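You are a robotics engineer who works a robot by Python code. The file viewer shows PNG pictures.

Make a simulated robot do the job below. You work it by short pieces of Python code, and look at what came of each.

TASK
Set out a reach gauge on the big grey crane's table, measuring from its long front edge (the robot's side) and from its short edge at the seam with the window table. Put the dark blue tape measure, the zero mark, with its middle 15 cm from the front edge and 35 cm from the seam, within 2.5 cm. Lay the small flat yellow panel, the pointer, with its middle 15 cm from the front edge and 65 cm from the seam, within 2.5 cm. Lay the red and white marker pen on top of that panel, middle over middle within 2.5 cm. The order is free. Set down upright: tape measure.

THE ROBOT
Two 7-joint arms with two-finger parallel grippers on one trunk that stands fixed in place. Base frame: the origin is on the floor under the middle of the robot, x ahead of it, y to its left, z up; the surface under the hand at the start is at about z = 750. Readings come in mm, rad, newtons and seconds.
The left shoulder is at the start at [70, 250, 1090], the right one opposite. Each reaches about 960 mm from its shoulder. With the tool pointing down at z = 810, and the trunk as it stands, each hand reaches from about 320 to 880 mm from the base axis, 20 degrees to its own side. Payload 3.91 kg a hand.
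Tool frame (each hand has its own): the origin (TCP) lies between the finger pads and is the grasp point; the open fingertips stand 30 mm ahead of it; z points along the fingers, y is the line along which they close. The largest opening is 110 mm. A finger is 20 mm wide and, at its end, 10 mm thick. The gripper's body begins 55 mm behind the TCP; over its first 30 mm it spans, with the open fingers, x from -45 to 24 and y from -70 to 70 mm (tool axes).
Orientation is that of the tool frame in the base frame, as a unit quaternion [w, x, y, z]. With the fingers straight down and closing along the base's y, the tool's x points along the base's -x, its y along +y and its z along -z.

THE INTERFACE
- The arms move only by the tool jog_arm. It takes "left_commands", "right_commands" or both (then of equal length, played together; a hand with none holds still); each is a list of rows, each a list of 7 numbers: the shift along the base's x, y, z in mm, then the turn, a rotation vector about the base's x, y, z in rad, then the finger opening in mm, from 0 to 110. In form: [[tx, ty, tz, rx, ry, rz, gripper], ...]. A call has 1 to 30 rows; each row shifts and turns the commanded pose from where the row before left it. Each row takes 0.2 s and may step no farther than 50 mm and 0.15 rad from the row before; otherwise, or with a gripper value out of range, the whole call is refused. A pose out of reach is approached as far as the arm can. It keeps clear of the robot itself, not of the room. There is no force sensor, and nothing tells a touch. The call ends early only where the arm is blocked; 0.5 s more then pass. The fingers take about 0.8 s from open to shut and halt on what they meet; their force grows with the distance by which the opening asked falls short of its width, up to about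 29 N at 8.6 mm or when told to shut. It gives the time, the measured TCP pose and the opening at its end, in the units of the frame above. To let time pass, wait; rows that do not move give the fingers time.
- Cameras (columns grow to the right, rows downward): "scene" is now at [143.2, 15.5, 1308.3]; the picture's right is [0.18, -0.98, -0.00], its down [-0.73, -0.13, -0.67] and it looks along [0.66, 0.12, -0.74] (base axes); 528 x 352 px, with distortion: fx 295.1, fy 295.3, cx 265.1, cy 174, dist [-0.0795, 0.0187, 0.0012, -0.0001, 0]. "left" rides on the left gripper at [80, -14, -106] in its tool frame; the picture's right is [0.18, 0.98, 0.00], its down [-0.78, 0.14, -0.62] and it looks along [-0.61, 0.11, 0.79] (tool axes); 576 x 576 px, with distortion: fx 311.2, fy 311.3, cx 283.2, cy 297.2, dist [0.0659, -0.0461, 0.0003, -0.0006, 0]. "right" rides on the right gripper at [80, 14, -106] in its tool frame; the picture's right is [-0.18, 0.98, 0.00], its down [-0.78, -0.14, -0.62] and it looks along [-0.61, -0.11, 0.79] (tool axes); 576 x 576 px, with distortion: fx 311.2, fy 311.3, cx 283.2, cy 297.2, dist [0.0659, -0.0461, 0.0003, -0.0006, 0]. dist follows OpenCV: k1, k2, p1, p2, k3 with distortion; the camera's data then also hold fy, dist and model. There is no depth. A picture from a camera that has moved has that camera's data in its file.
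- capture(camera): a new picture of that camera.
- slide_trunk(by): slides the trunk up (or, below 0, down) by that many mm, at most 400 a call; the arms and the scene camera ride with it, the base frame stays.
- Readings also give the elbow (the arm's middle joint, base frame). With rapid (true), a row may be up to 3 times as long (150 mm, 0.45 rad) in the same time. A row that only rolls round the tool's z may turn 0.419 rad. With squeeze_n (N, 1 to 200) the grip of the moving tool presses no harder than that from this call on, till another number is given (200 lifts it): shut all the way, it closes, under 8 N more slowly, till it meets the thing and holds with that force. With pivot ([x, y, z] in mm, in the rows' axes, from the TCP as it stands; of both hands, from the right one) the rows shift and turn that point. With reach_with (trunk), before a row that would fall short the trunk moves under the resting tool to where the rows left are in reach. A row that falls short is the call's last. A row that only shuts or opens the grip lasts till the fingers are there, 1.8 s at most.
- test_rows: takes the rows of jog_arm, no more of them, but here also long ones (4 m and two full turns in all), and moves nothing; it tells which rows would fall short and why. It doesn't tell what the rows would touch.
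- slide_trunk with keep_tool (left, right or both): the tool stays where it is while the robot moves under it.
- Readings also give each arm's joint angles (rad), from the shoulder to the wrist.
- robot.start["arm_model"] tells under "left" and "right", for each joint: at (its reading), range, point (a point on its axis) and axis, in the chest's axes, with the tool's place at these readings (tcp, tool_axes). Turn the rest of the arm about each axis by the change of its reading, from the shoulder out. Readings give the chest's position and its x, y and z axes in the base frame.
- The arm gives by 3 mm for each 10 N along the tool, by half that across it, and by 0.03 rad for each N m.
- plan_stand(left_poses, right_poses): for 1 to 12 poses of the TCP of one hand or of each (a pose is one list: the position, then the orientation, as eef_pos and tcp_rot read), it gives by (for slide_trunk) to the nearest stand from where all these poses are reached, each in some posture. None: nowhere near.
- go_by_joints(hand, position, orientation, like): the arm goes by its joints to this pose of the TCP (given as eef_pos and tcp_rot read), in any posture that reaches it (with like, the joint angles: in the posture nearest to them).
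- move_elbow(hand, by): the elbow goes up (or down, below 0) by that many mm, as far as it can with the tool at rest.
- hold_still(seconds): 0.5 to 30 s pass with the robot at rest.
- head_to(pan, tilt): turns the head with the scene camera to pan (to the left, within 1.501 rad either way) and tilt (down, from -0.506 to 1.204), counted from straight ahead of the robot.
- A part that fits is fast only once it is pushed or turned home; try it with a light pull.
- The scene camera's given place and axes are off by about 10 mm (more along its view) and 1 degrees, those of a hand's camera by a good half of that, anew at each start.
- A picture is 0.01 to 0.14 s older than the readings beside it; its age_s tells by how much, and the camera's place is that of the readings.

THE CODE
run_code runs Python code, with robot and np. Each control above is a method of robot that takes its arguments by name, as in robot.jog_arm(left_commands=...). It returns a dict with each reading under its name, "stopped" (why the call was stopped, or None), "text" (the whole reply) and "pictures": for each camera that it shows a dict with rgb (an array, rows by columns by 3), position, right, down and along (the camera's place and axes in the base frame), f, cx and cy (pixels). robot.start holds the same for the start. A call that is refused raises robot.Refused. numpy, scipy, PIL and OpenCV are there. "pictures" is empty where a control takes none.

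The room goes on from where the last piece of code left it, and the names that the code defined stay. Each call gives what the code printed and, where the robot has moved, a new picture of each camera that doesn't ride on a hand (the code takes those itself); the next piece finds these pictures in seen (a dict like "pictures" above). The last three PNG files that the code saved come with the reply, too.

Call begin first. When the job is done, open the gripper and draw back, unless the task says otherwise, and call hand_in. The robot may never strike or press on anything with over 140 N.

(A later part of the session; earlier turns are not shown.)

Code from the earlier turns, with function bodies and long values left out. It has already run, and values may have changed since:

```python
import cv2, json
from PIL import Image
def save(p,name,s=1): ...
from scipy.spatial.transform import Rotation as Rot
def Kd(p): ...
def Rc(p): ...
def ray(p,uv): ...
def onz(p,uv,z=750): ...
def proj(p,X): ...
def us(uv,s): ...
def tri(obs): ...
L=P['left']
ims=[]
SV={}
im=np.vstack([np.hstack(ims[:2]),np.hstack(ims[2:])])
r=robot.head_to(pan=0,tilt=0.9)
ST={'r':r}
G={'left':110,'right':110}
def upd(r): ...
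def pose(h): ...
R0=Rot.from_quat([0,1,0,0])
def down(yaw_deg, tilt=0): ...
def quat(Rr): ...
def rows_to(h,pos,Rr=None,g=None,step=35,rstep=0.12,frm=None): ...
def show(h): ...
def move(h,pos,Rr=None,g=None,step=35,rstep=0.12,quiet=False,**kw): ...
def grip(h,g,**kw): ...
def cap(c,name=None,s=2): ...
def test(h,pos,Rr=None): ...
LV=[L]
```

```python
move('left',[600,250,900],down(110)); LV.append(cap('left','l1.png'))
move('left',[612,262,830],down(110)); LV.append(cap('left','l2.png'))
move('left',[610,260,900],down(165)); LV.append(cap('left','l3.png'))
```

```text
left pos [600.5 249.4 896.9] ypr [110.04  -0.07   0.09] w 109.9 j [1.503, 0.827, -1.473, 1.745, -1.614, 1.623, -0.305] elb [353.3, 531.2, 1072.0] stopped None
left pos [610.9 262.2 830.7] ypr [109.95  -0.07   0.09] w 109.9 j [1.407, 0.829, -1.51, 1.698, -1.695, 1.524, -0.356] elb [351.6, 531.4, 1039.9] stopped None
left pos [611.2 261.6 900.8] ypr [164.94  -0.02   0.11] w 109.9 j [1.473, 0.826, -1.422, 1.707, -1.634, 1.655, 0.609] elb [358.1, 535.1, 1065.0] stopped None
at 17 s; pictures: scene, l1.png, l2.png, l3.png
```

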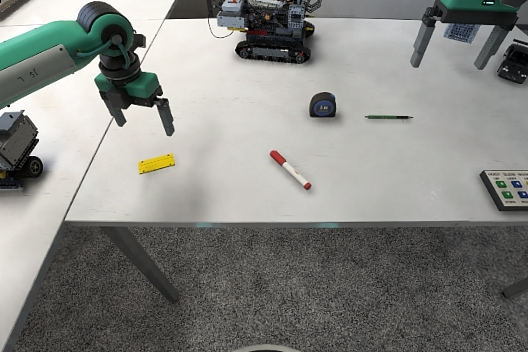

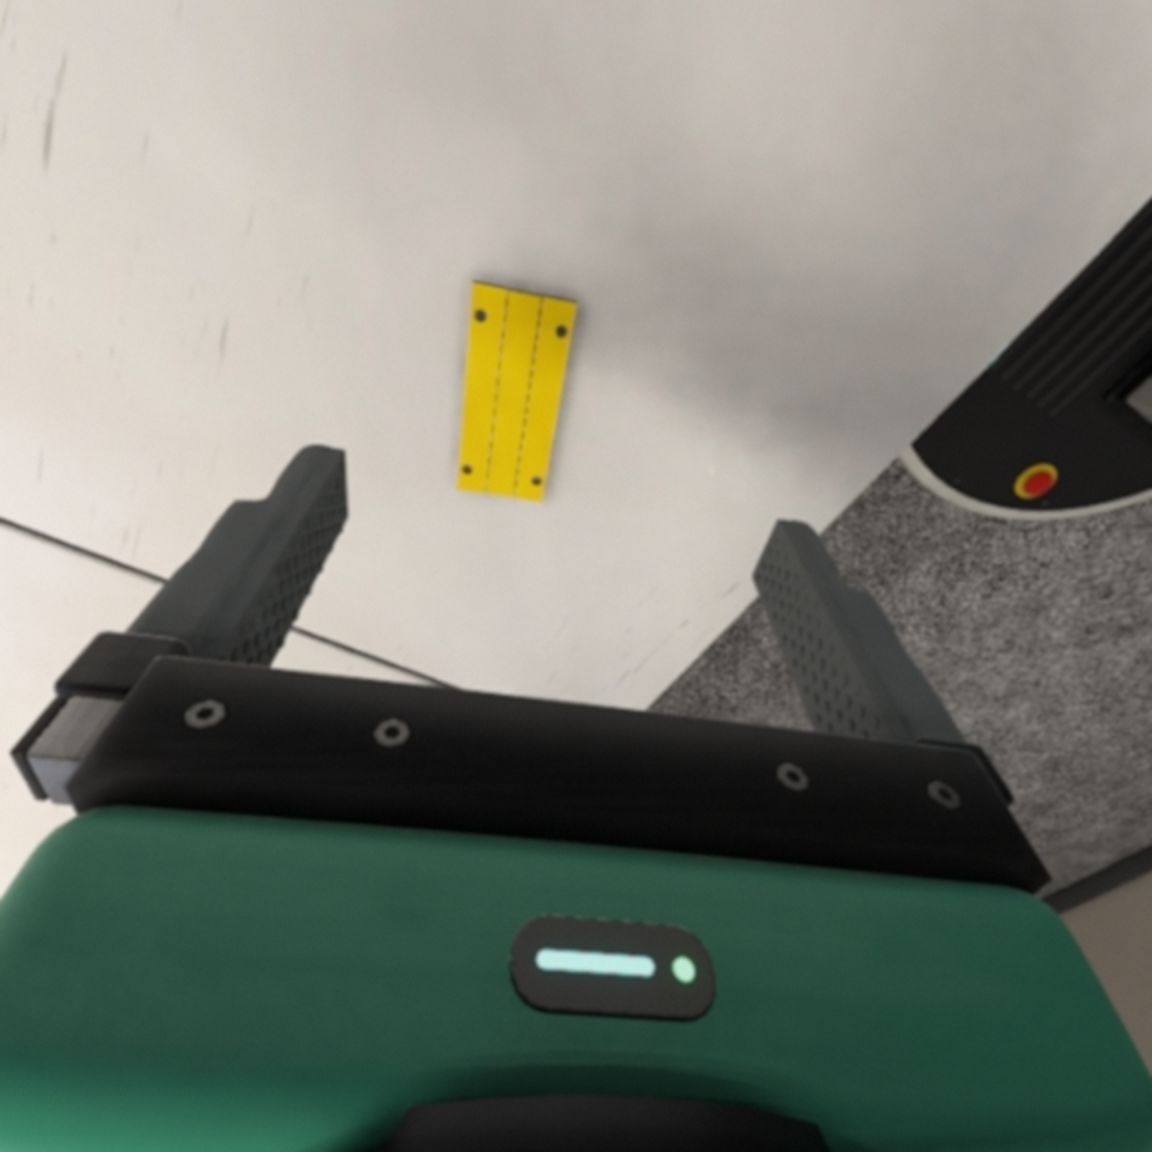

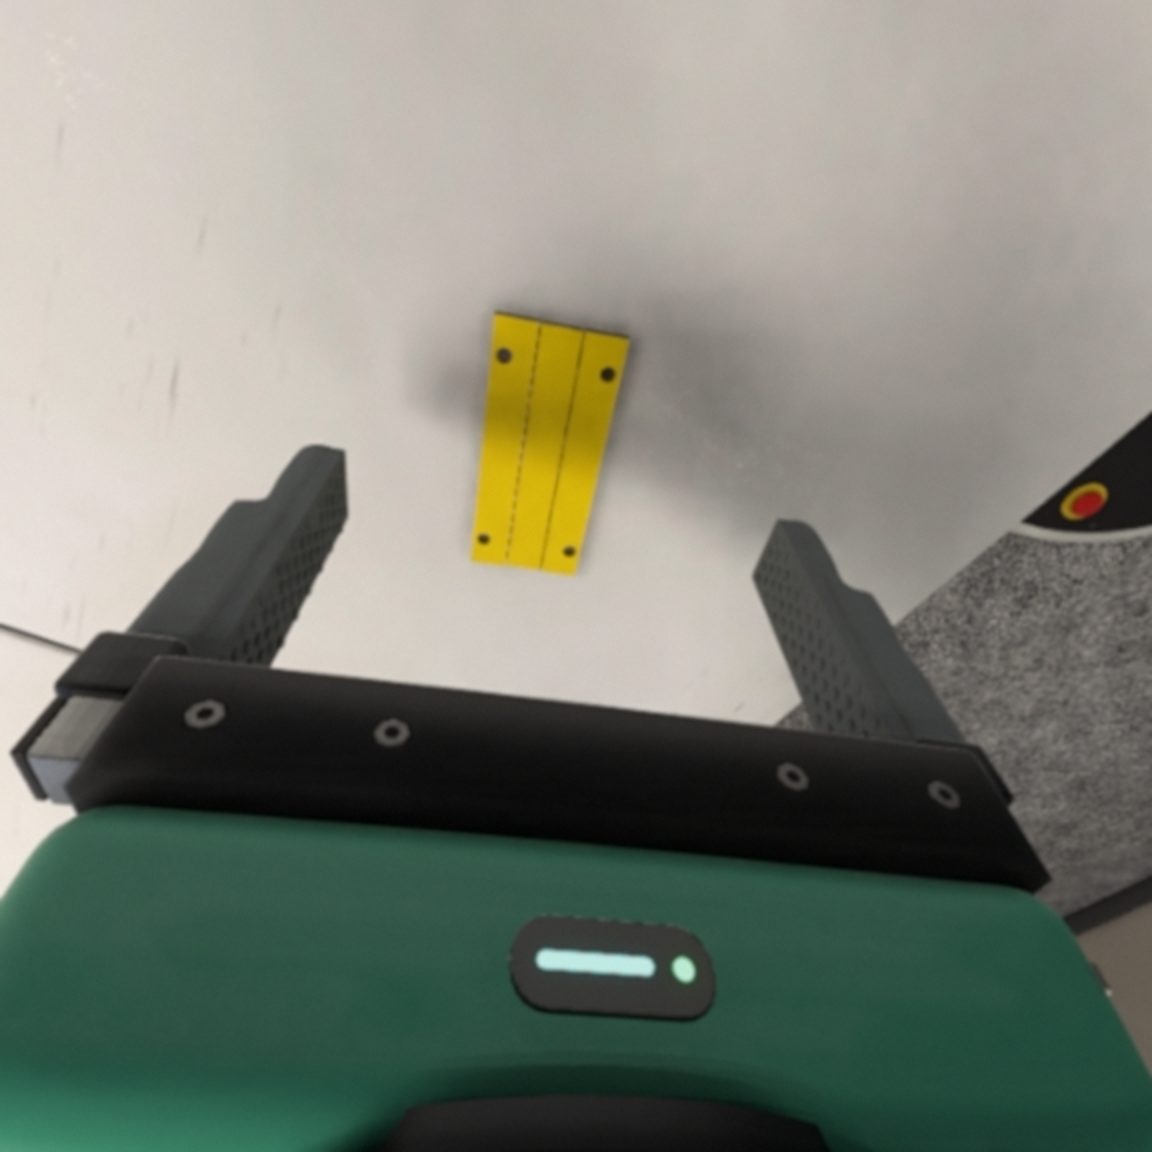

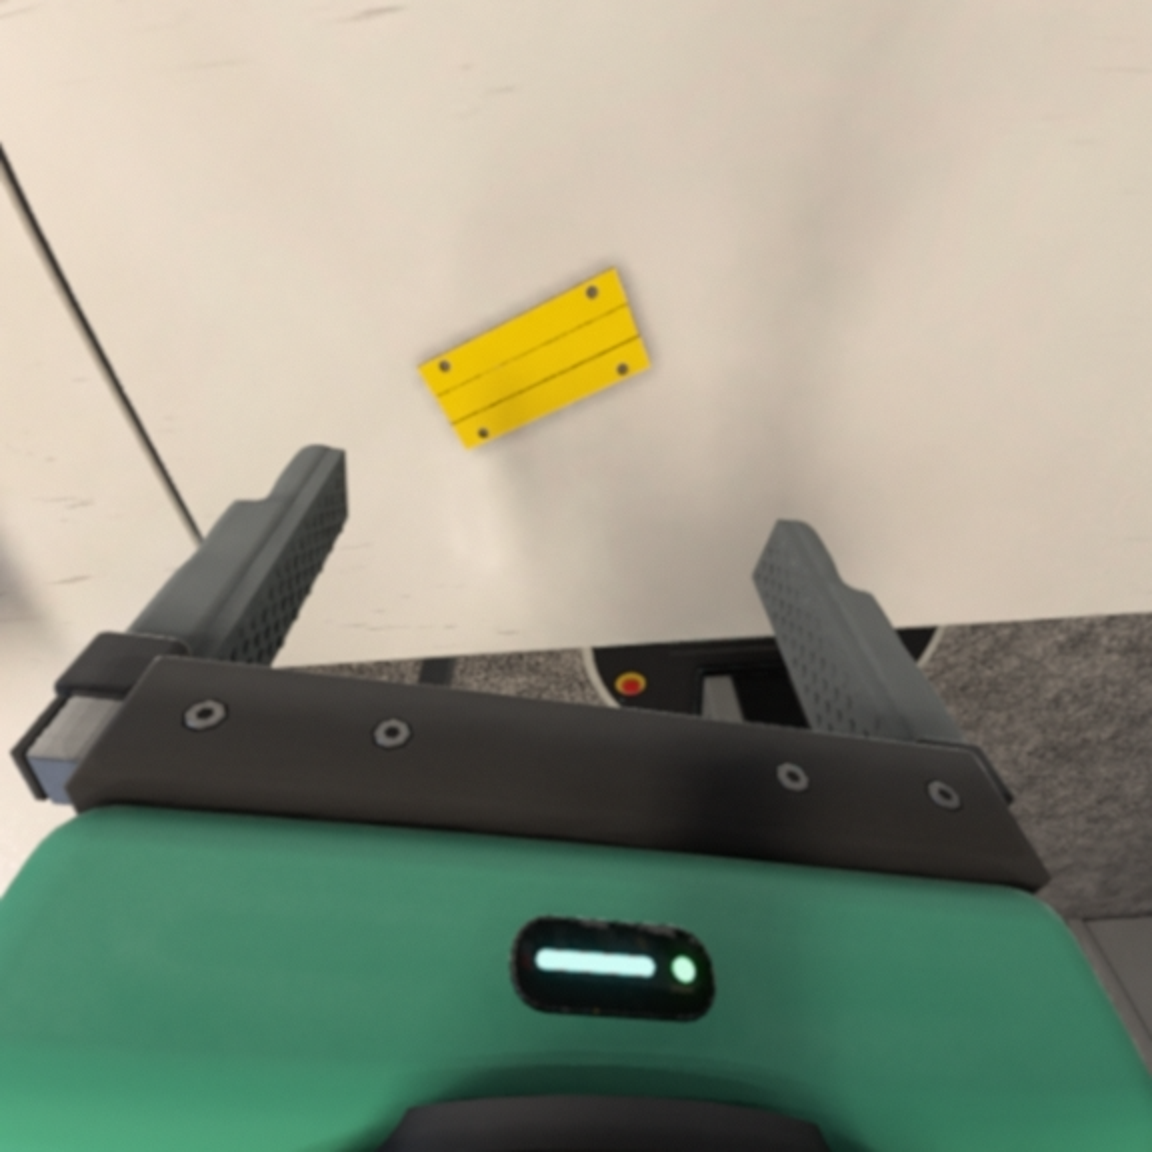

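```python
from scipy.optimize import least_squares
H0=[[(596,381),(699,362),(700,410),(602,427)],[(357,493),(481,474),(496,526),(379,543)],[(467,387),(647,419),(626,494),(460,468)],[(427,422),(537,502),(500,541),(392,469)],[(561,331),(536,481),(467,469),(480,316)],[(608,374),(569,551),(483,539),(504,356)],[(622,369),(483,433),(444,366),(591,292)]]
def refine(p,uv,rad=4):
    g=p['rgb'][:,:,0].astype(float); u,v=uv
    for it in range(3):
        yy,xx=np.mgrid[int(round(v))-rad:int(round(v))+rad+1,int(round(u))-rad:int(round(u))+rad+1]
        w=g[yy,xx]; m=np.hypot(xx-u,yy-v)<=rad-0.7
        ww=np.clip(np.percentile(w[m],85)-w-15,0,None)*m
        u,v=(ww*xx).sum()/ww.sum(),(ww*yy).sum()/ww.sum()
    return (u,v)
H=[[refine(p,us(uv,2)) for uv in hs] for p,hs in zip(LV,H0)]
def corr(p,x):
    Rm=Rc(p); q=dict(p)
    q['position']=np.array(p['position'])+Rm@x[:3]
    Rn=Rm@Rot.from_rotvec(x[3:6]).as_matrix()
    q['right'],q['down'],q['along']=Rn.T
    return q
def res(x):
    out=[]; pts=x[6:18].reshape(4,3); e=x[18:].reshape(-1,6)
    for p,hs,ee in zip(LV,H,e):
        q=corr(corr(p,x[:6]),ee)
        out+=list((proj(q,pts)-np.array(hs)).ravel()/0.25)
        out+=list(ee[:3]/0.7)+list(ee[3:]/0.002)
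    out+=list(x[:3]/5)+list(x[3:6]/0.01)
    out+=list((pts[:,2]-pts[:,2].mean())/0.2)
    return np.array(out)
x0=np.r_[np.zeros(6),np.array([onz(LV[2],h,752) for h in H[2]]).ravel(),np.zeros(6*len(LV))]
sol=least_squares(res,x0,x_scale='jac')
CL=sol.x[:6]; holes=sol.x[6:18].reshape(4,3)
cov=np.linalg.inv(sol.jac.T@sol.jac)
print('cost',sol.cost,'cal',CL[:3],np.degrees(CL[3:]),'\nholes',holes,holes.mean(0),'sd',np.sqrt(np.diag(cov))[:9])
print(sol.x[18:].reshape(-1,6)*[1,1,1,1000,1000,1000])
c=lambda i:corr(LV[i],CL)
print('corner',tri([(c(0),us((1044,149),2)),(c(1),us((880,218),2))]))
for i,pts in {0:[(1044,149),(740,70),(440,2),(940,358),(745,718)],1:[(880,218),(600,153),(300,89),(780,468),(677,712)],2:[(980,0),(1150,182),(1150,378),(885,608)],3:[(682,0),(868,570),(585,702)],4:[(650,707),(1150,197),(2,521),(455,687)],6:[(280,667),(1150,612),(2,150),(200,540)]}.items():
    print(i,[onz(c(i),us(uv,2),750)[:2] for uv in pts])
# finger tips in tool frame
p=c(5);t,Q=p['tcp']
for y in(-55,55):
  for x in (10,-10): print(x,y,proj(p,t+Q.apply([x,y,30]))*2+.5)
```

```text
cost 7.153719403353587 cal [-0.51 -3.29 -2.83] [-0.12  0.33  0.45] 
holes [[609.19 237.62 747.98]
 [587.01 299.04 747.98]
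 [616.64 309.7  747.98]
 [638.77 248.3  747.97]] [612.9  273.67 747.98] sd [1.24 3.23 4.02 0.   0.   0.01 0.53 0.53 5.32]
[[ 0.29 -0.02  0.14  0.21  0.93  0.11]
 [ 0.08 -0.25 -0.09  0.58  0.18 -0.27]
 [ 0.14 -0.07  0.09 -0.09  0.18  0.44]
 [-0.28  0.44 -0.3  -1.24 -0.79  0.05]
 [ 0.13 -0.53 -0.17  1.34  0.53 -0.27]
 [-0.45 -0.16 -0.03  0.5  -0.8  -0.03]
 [ 0.08  0.53  0.32 -1.38 -0.01  0.28]]
corner (array([451.79, 447.4 , 740.74]), [0.013041586554824994, 0.01304158655493237])
0 [array([452.35, 441.58]), array([451.2 , 275.45]), array([452.17, 131.48]), array([560.27, 444.56]), array([901.48, 443.68])]
1 [array([451.31, 443.18]), array([449.83, 331.12]), array([450.44, 224.12]), array([558.63, 446.16]), array([742.51, 446.77])]
2 [array([452.75, 308.14]), array([453.18, 384.52]), array([487.88, 440.88]), array([606.26, 441.29])]
3 [array([450.66, 165.72]), array([451.41, 425.49]), array([635.77, 440.31])]
4 [array([455.6 , 398.71]), array([454.87,  97.82]), array([789.54, 440.28]), array([564.69, 440.58])]
6 [array([460.46, 436.  ]), array([457.99, -34.87]), array([701.45, 441.1 ]), array([546.42, 442.47])]
10 -55 [[335.79 453.3 ]]
-10 -55 [[340.07 525.2 ]]
10 55 [[777.69 521.63]]
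-10 55 [[749.85 583.19]]
at 17 s; pictures: none, as the robot has not moved
```

```python
def aimpose(Q,target,dist):
    return np.array(target)-Q.apply([10,0,dist])
tg=holes.mean(0)
newv=[]
for i,(Q,d) in enumerate([(down(110,-30),130),(down(110,25),130),(down(110)*Rot.from_euler('x',30,degrees=True),130),(down(110)*Rot.from_euler('x',-25,degrees=True),130)]):
    pp=aimpose(Q,tg,d); print(pp, 'cam',pp+Q.apply([80,-14,-106]),'wrist',pp+Q.apply([0,0,-190]))
    test('left',pp,Q)
```

```text
[632.17 220.72 865.56] cam [687.15 110.6  917.36] wrist [ 664.66  131.45 1030.11]
every row is in reach
[591.01 333.81 861.57] cam [613.64 312.56 991.45] wrist [ 563.55  409.26 1033.77]
every row is in reach
[548.4  260.83 860.56] cam [537.35 171.68 959.36] wrist [ 459.13  228.34 1025.11]
every row is in reach
[661.11 301.85 865.8 ] cam [742.49 246.34 955.95] wrist [ 736.56  329.32 1038.  ]
every row is in reach
at 17 s; pictures: scene
```

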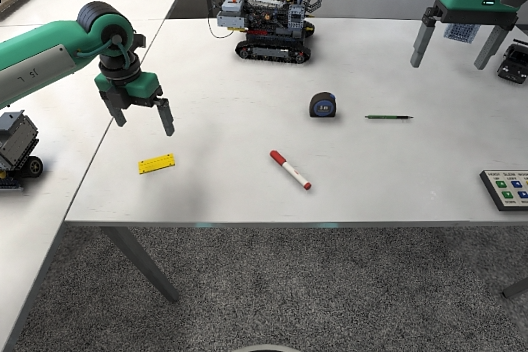

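```python
ims=[]
for i,(Q,d) in enumerate([(down(110,-30),130),(down(110)*Rot.from_euler('x',30,degrees=True),130),(down(110,25),130)]):
    pp=aimpose(Q,tg,d)
    move('left',pp,Q); upd(robot.hold_still(seconds=0.5)); p=cap('left',f'l{i+1}.png'); LV.append(p)
    pr=proj(corr(p,CL),holes); print(pr*2+.5)
```

```text
left pos [631.1 219.7 865.1] ypr [107.61  10.    28.5 ] w 109.9 j [1.546, 0.478, -1.745, 1.433, -1.705, 1.887, -0.271] elb [433.8, 417.3, 1100.6] stopped None
[[623.6  303.07]
 [585.48 426.88]
 [511.65 414.02]
 [527.98 283.94]]
left pos [550.1 262.3 861.9] ypr [112.37 -27.99  11.26] w 109.9 j [1.503, 0.955, -1.752, 2.166, -2.274, 1.426, 0.087] elb [317.4, 565.3, 1094.6] stopped None
[[631.42 275.63]
 [592.38 457.02]
 [525.92 429.4 ]
 [550.41 250.25]]
left pos [589.6 331.6 860.6] ypr [108.5   -8.44 -23.68] w 109.9 j [1.435, 1.152, -1.58, 1.775, -1.388, 1.093, -0.67] elb [250.1, 608.9, 1083.8] stopped None
[[622.42 275.98]
 [590.98 461.41]
 [509.57 447.41]
 [535.54 257.9 ]]
at 24 s; pictures: scene, l1.png, l2.png, l3.png
```

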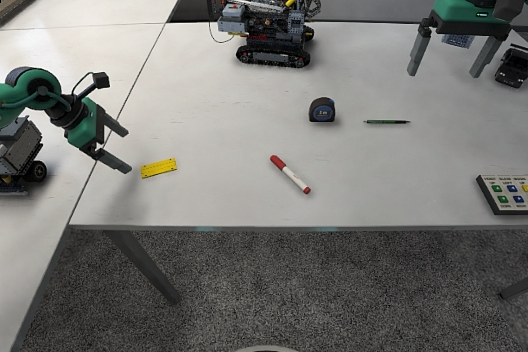

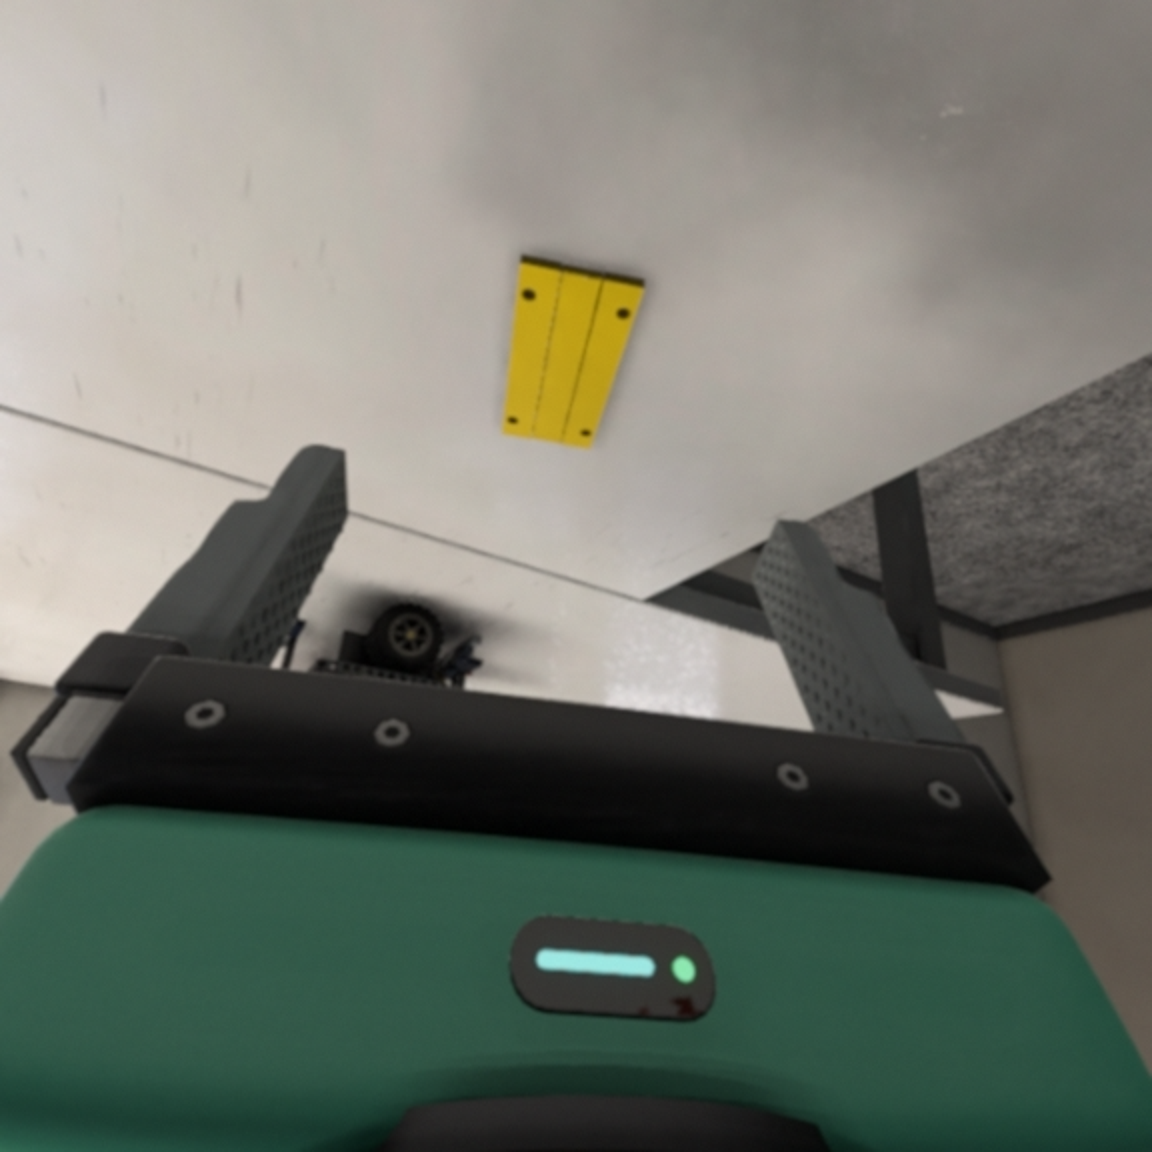

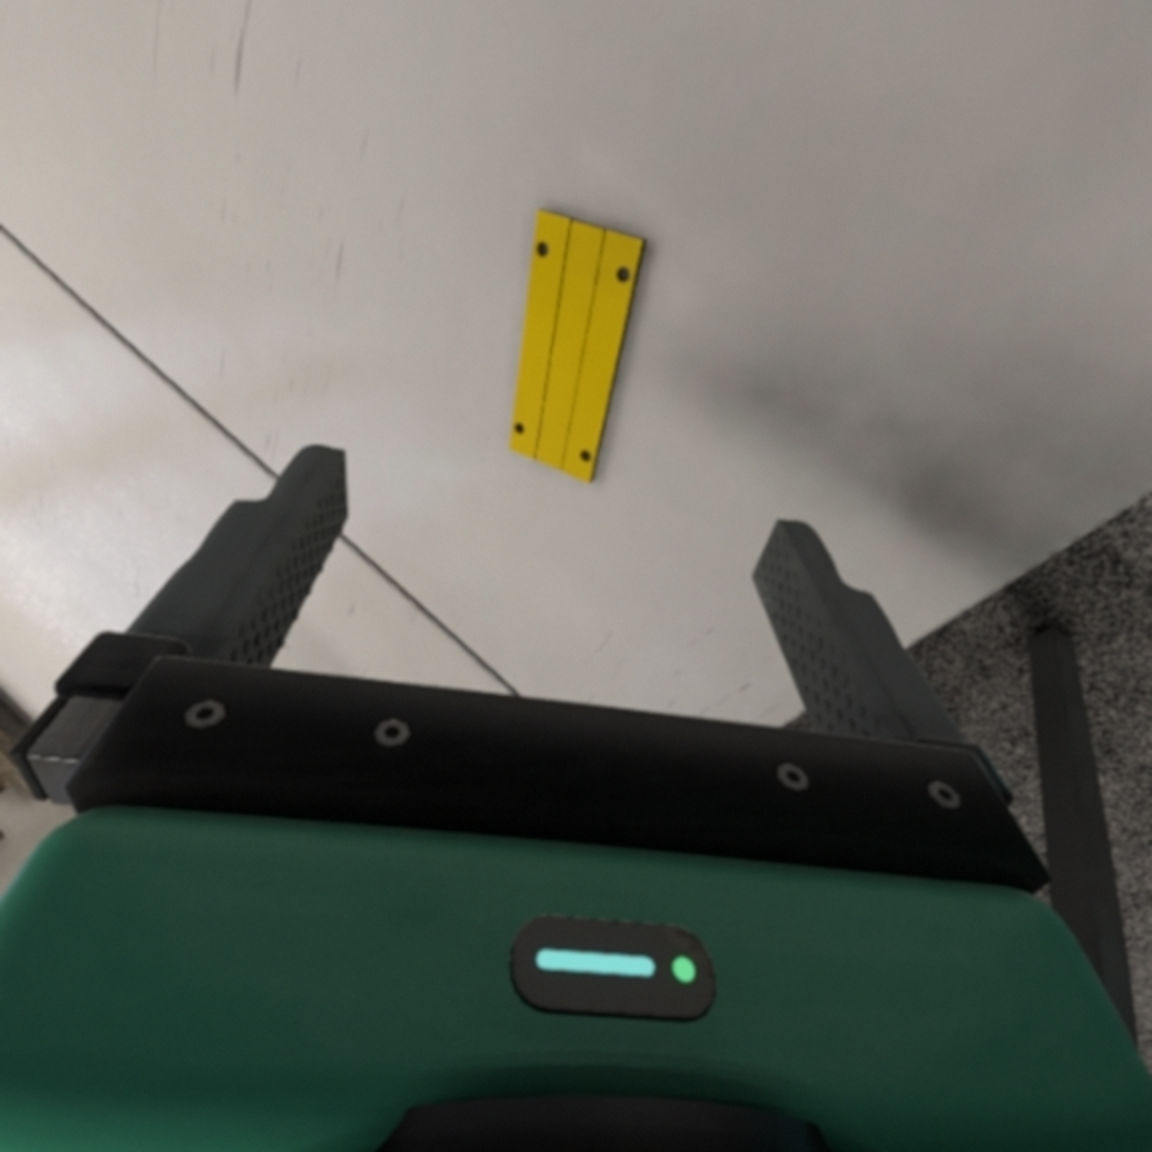

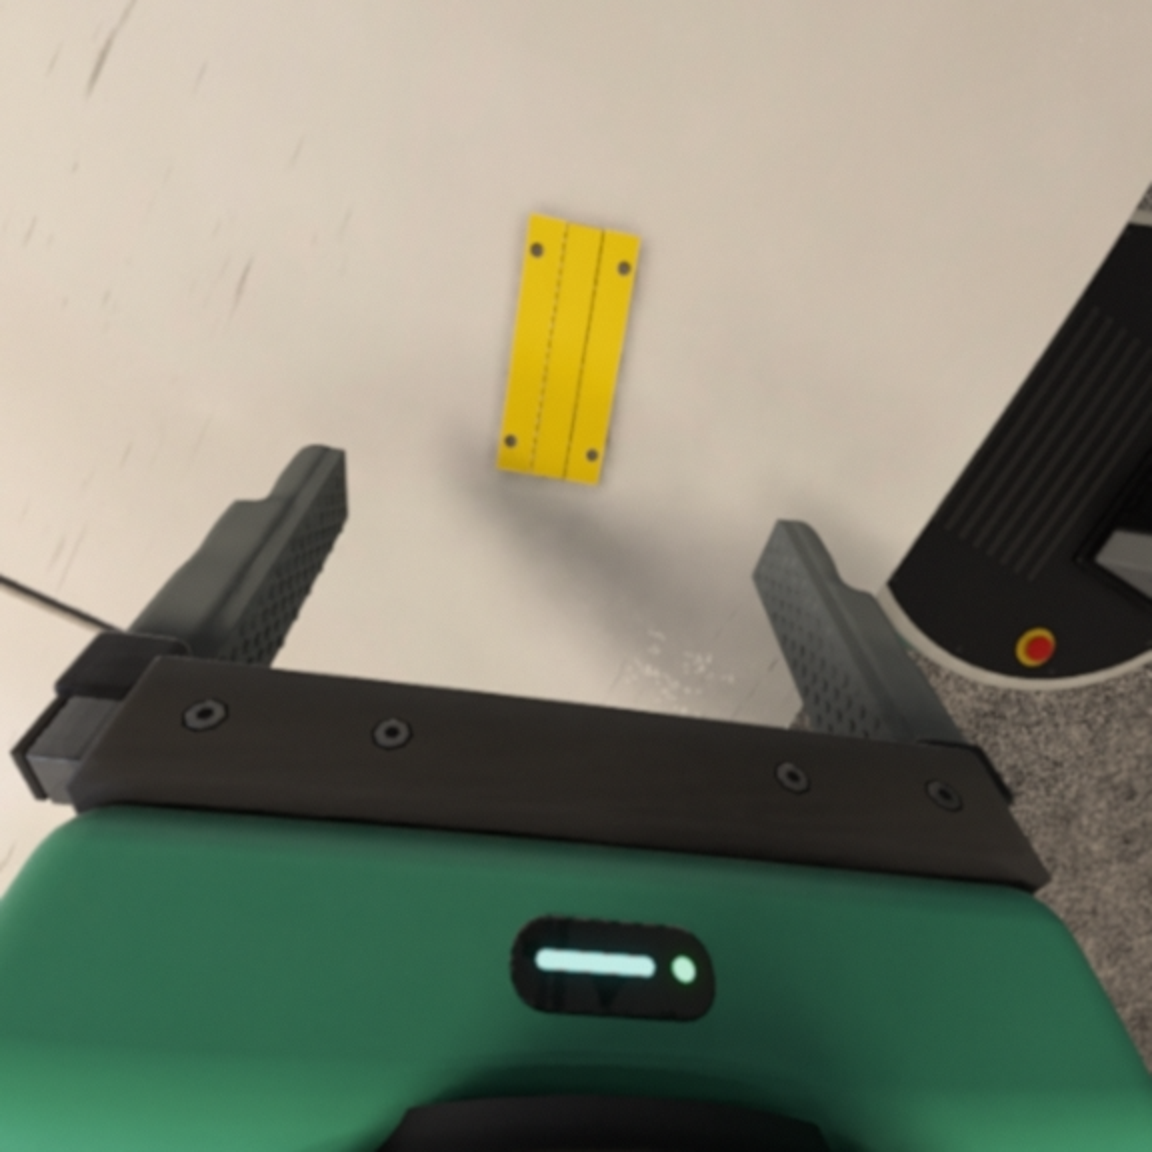

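```python
move('left',[612,272,870],down(110))
H0+=[[(623,313),(585,433),(512,420),(528,295)],[(623,274),(585,455),(519,428),(542,249)],[(624,268),(592,455),(510,441),(537,250)]]
H=[[refine(p,us(uv,2)) for uv in hs] for p,hs in zip(LV,H0)]
x0=np.r_[CL,holes.ravel(),np.zeros(6*len(LV))]
sol=least_squares(res,x0,x_scale='jac')
CL=sol.x[:6]; holes=sol.x[6:18].reshape(4,3)
cov=np.linalg.inv(sol.jac.T@sol.jac)
print('cost',sol.cost,'cal',CL[:3],np.degrees(CL[3:]),'\nholes',holes,holes.mean(0),'sd',np.sqrt(np.diag(cov))[:9])
print(sol.x[18:].reshape(-1,6)*[1,1,1,1000,1000,1000])
p=c(5);t,Q=p['tcp']
for y in(-55,55):
  for x in (10,-10): print(x,y,proj(p,t+Q.apply([x,y,30]))*2+.5)
zt=holes[:,2].mean()
print([onz(c(5),us(uv,2),zt) for uv in [(496,314),(629,339),(576,574),(472,561)]])
a=onz(c(7),us((522,263),2),zt); print(a,[proj(c(7),a-[0,0,k])*2+.5 for k in (0,2,4,6)])
for i,pts in {0:[(1044,149),(740,70),(440,2),(940,358),(745,718)],1:[(880,218),(600,153),(300,89),(780,468),(677,712)],2:[(980,0),(1150,182),(1150,378),(885,608)],3:[(682,0),(868,570),(585,702)],4:[(650,707),(1150,197),(2,521),(455,687)],6:[(280,667),(1150,612),(2,150),(200,540)]}.items():
    print(i,[onz(c(i),us(uv,2),zt-4)[:2] for uv in pts])
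Image.fromarray(LV[7]['rgb'][110:240,230:350]).resize((960,1040),Image.BICUBIC).save('crop.png')
```

```text
left pos [612.  272.8 870.8] ypr [110.2    0.03   0.16] w 109.9 j [1.593, 0.841, -1.686, 1.693, -1.573, 1.471, -0.37] elb [351.1, 532.3, 1096.5] stopped None
cost 8.963909308531365 cal [-0.35 -0.33 -7.27] [-0.24  0.3   0.41] 
holes [[609.17 237.67 754.07]
 [587.01 298.97 753.99]
 [616.6  309.63 754.01]
 [638.7  248.33 754.07]] [612.87 273.65 754.04] sd [1.04 1.16 1.73 0.   0.   0.   0.5  0.5  1.04]
[[ 0.38 -0.14  0.12  0.61  1.22  0.17]
 [ 0.04 -0.29 -0.04  0.68  0.15 -0.26]
 [ 0.15  0.02  0.08 -0.25  0.21  0.36]
 [-0.27  0.43 -0.23 -1.14 -0.71 -0.08]
 [ 0.14 -0.51 -0.06  1.34  0.57 -0.23]
 [-0.46  0.    0.11  0.37 -0.83  0.05]
 [ 0.09  0.55  0.35 -1.4  -0.05  0.5 ]
 [-0.27 -0.02 -0.32 -0.5  -0.61 -0.33]
 [ 0.01 -0.07 -0.16  0.11 -0.13  0.25]
 [ 0.18  0.01  0.    0.01  0.39 -0.13]]
10 -55 [[342.03 443.65]]
-10 -55 [[345.8  514.28]]
10 55 [[771.7  511.08]]
-10 55 [[744.9  571.77]]
[array([644.86, 239.02, 754.04]), array([608.47, 225.81, 754.04]), array([578.87, 306.35, 754.04]), array([615.34, 320.34, 754.04])]
[644.91 238.93 754.04] [array([[522., 263.]]), array([[522.68, 258.2 ]]), array([[523.36, 253.43]]), array([[524.03, 248.69]])]
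0 [array([452.5 , 444.72]), array([451.35, 276.46]), array([452.34, 130.6 ]), array([561.86, 447.9 ]), array([908.51, 447.55])]
1 [array([451.8 , 445.53]), array([450.31, 331.41]), array([450.95, 222.4 ]), array([561.2, 448.7]), array([749.09, 449.55])]
2 [array([451.1 , 310.09]), array([451.52, 388.31]), array([487.03, 446.12]), array([608.39, 446.83])]
3 [array([449.96, 165.82]), array([450.62, 430.84]), array([638.88, 446.34])]
4 [array([451.18, 403.95]), array([450.99,  96.32]), array([792.82, 446.5 ]), array([562.77, 446.87])]
6 [array([454.77, 440.24]), array([452.76, -41.04]), array([701.36, 445.13]), array([542.84, 446.75])]
at 26 s; pictures: scene, crop.png
```

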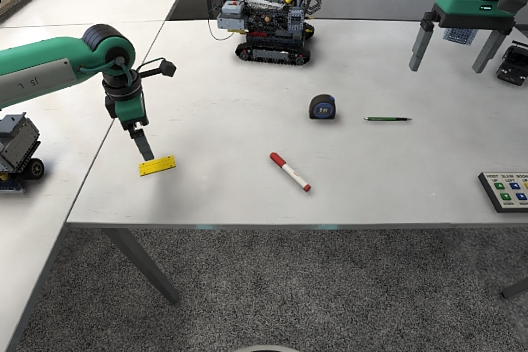

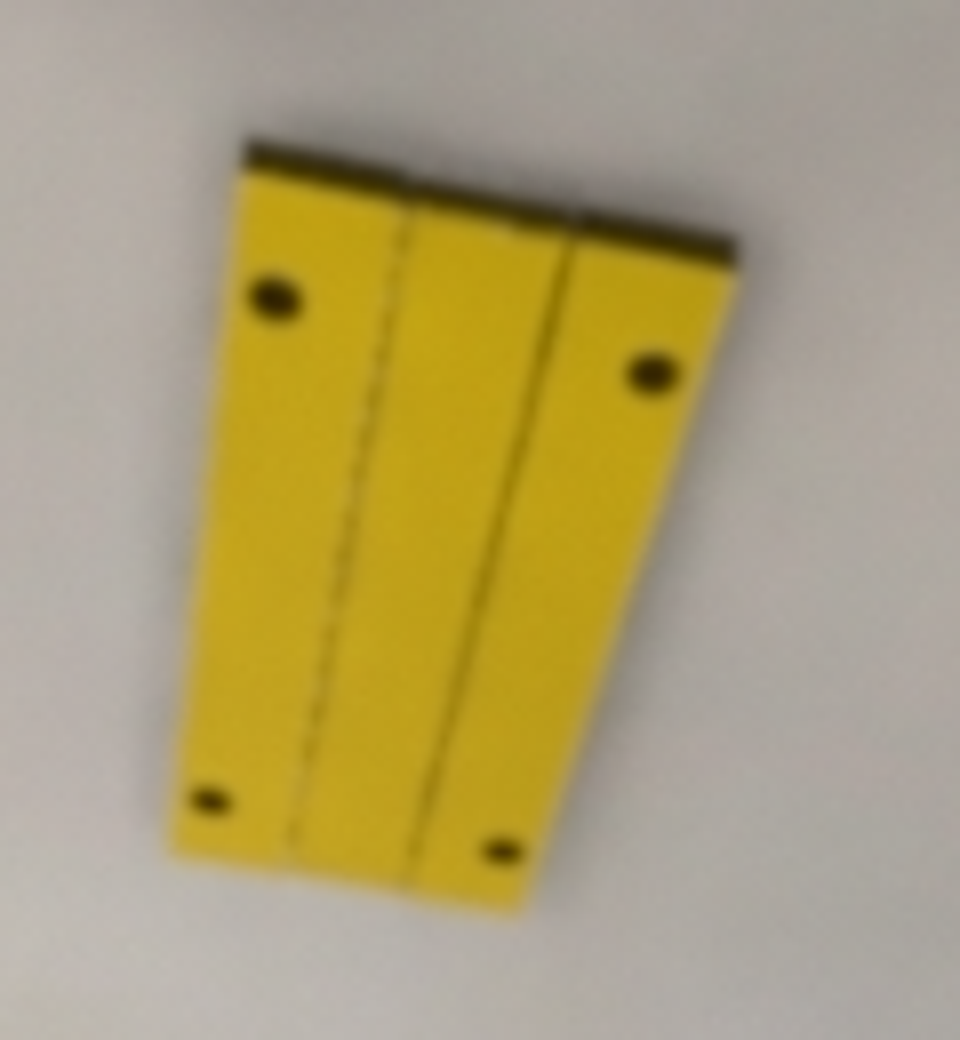

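```python
move('right',[540,-500,1050],down(0))
pc=np.array([612.3,273.3])
move('left',[pc[0],pc[1],800],down(110),g=62,step=25)
upd(robot.hold_still(seconds=0.5))
p=cap('left','l1.png')
def holes_in(p,guess):
    q=corr(p,CL); return [refine(p,uv,rad=6) for uv in proj(q,guess)]
def tcp_from_holes(p):
    q=corr(p,CL); hs=np.array(holes_in(p,holes))
    s=least_squares(lambda d:(proj(q,holes-d)-hs).ravel(),np.zeros(3))
    return p['tcp'][0]+s.x, s.cost
print(tcp_from_holes(p))
rows=rows_to('left',[601,-205,781],down(90),step=1000,rstep=3)
print(robot.test_rows(left_commands=rows)['text'])
```

```text
right pos [ 537.1 -502.4 1050.7] ypr [-0.11  0.11  0.  ] w 110.3 j [1.632, 1.262, -1.274, 1.672, -1.515, 1.918, -2.717] elb [210.7, -626.0, 1115.0] stopped None
left pos [612.6 274.4 799. ] ypr [109.95   0.29  -0.22] w 61.5 j [1.487, 0.831, -1.707, 1.66, -1.641, 1.377, -0.382] elb [353.5, 531.5, 1061.7] stopped None
code7:10: RuntimeWarning: invalid value encountered in scalar divide
  u,v=(ww*xx).sum()/ww.sum(),(ww*yy).sum()/ww.sum()
Traceback (most recent call last):
  File "code11", line 13, in <module>
    print(tcp_from_holes(p))
          ~~~~~~~~~~~~~~^^^
  File "code11", line 10, in tcp_from_holes
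    q=corr(p,CL); hs=np.array(holes_in(p,holes))
                              ~~~~~~~~^^^^^^^^^
  File "code11", line 8, in holes_in
    q=corr(p,CL); return [refine(p,uv,rad=6) for uv in proj(q,guess)]
                          ~~~~~~^^^^^^^^^^^^
  File "code7", line 7, in refine
    yy,xx=np.mgrid[int(round(v))-rad:int(round(v))+rad+1,int(round(u))-rad:int(round(u))+rad+1]
                       ~~~~~^^^
ValueError: cannot convert float NaN to integer
at 30 s; pictures: scene, l1.png
```

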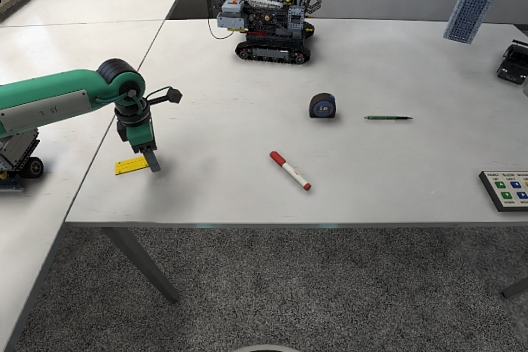

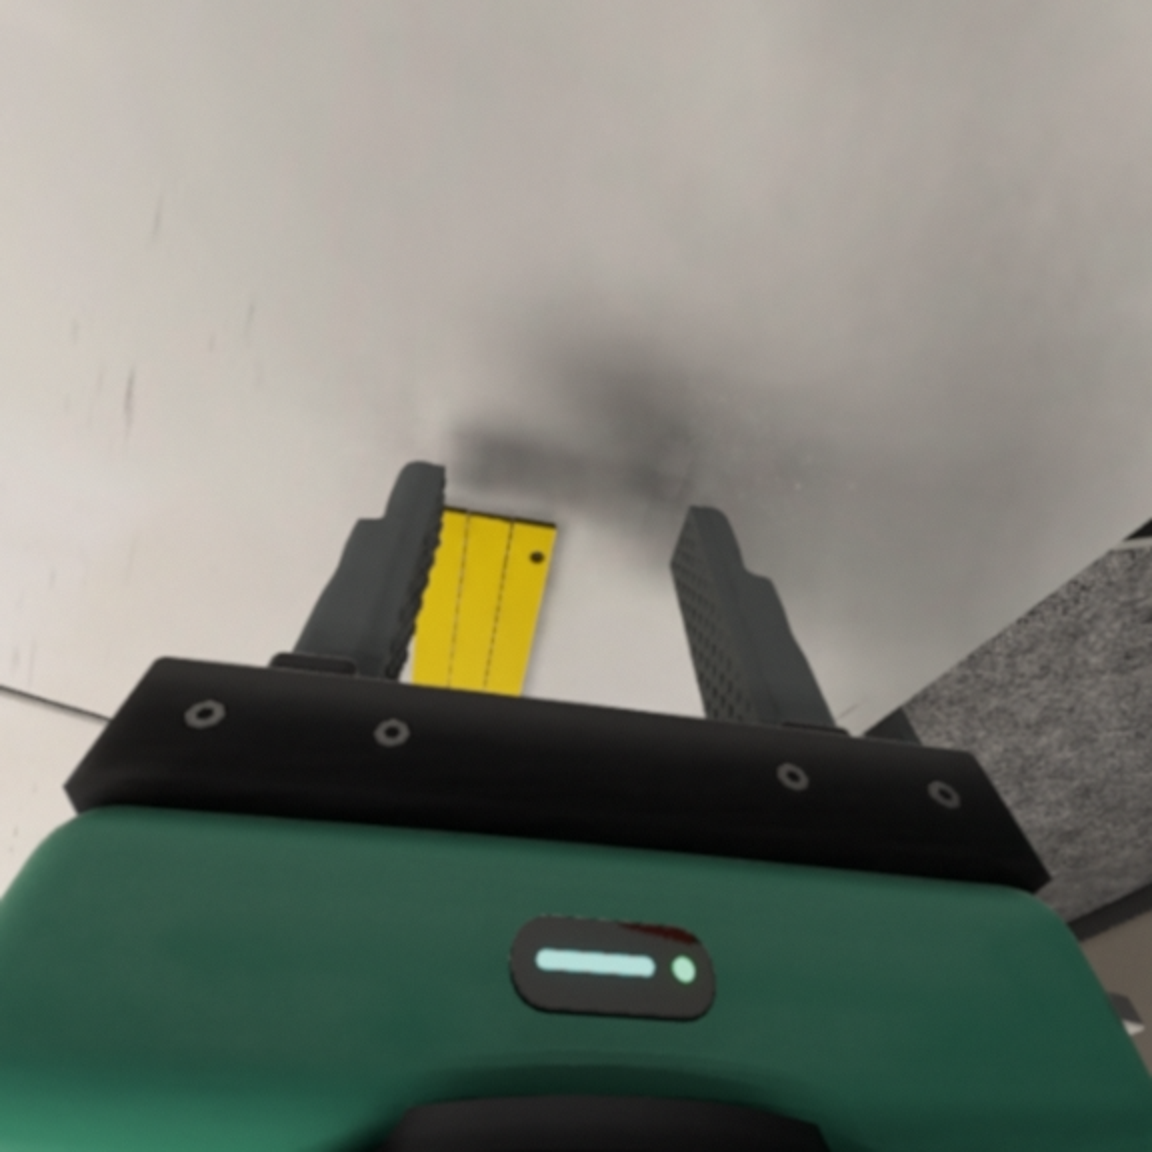

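```python
save(seen['scene'],'s0.png',3)
move('left',[612,290,880],down(110),g=110,step=25)
upd(robot.hold_still(seconds=1.0))
p=cap('left','l1.png')
s=cap('scene','scene.png',3)
def yellow(p,cal,z=754):
    hsv=cv2.cvtColor(p['rgb'],cv2.COLOR_RGB2HSV)
    m=((hsv[...,0]>18)&(hsv[...,0]<35)&(hsv[...,1]>140)&(hsv[...,2]>90)).astype(np.uint8)
    m=cv2.morphologyEx(m,cv2.MORPH_CLOSE,np.ones((3,3),np.uint8))
    cs,_=cv2.findContours(m,cv2.RETR_EXTERNAL,cv2.CHAIN_APPROX_NONE)
    cn=max(cs,key=cv2.contourArea)[:,0]
    q=corr(p,cal)
    W=np.array([onz(q,tuple(map(float,u)),z)[:2] for u in cn],np.float32)
    return cv2.minAreaRect(W)
print(yellow(p,CL), yellow(LV[5],CL))
```

```text
left pos [612.3 290.4 879.1] ypr [110.04  -0.19  -0.13] w 109.7 j [1.606, 0.88, -1.667, 1.693, -1.56, 1.492, -0.408] elb [339.9, 546.5, 1094.8] stopped None
((612.9784545898438, 333.65997314453125), (38.8399658203125, 86.78140258789062), 18.9378604888916) ((612.3148803710938, 272.72967529296875), (39.32905578613281, 86.85882568359375), 19.74271011352539)
at 33 s; pictures: scene, s0.png, l1.png, scene.png
```

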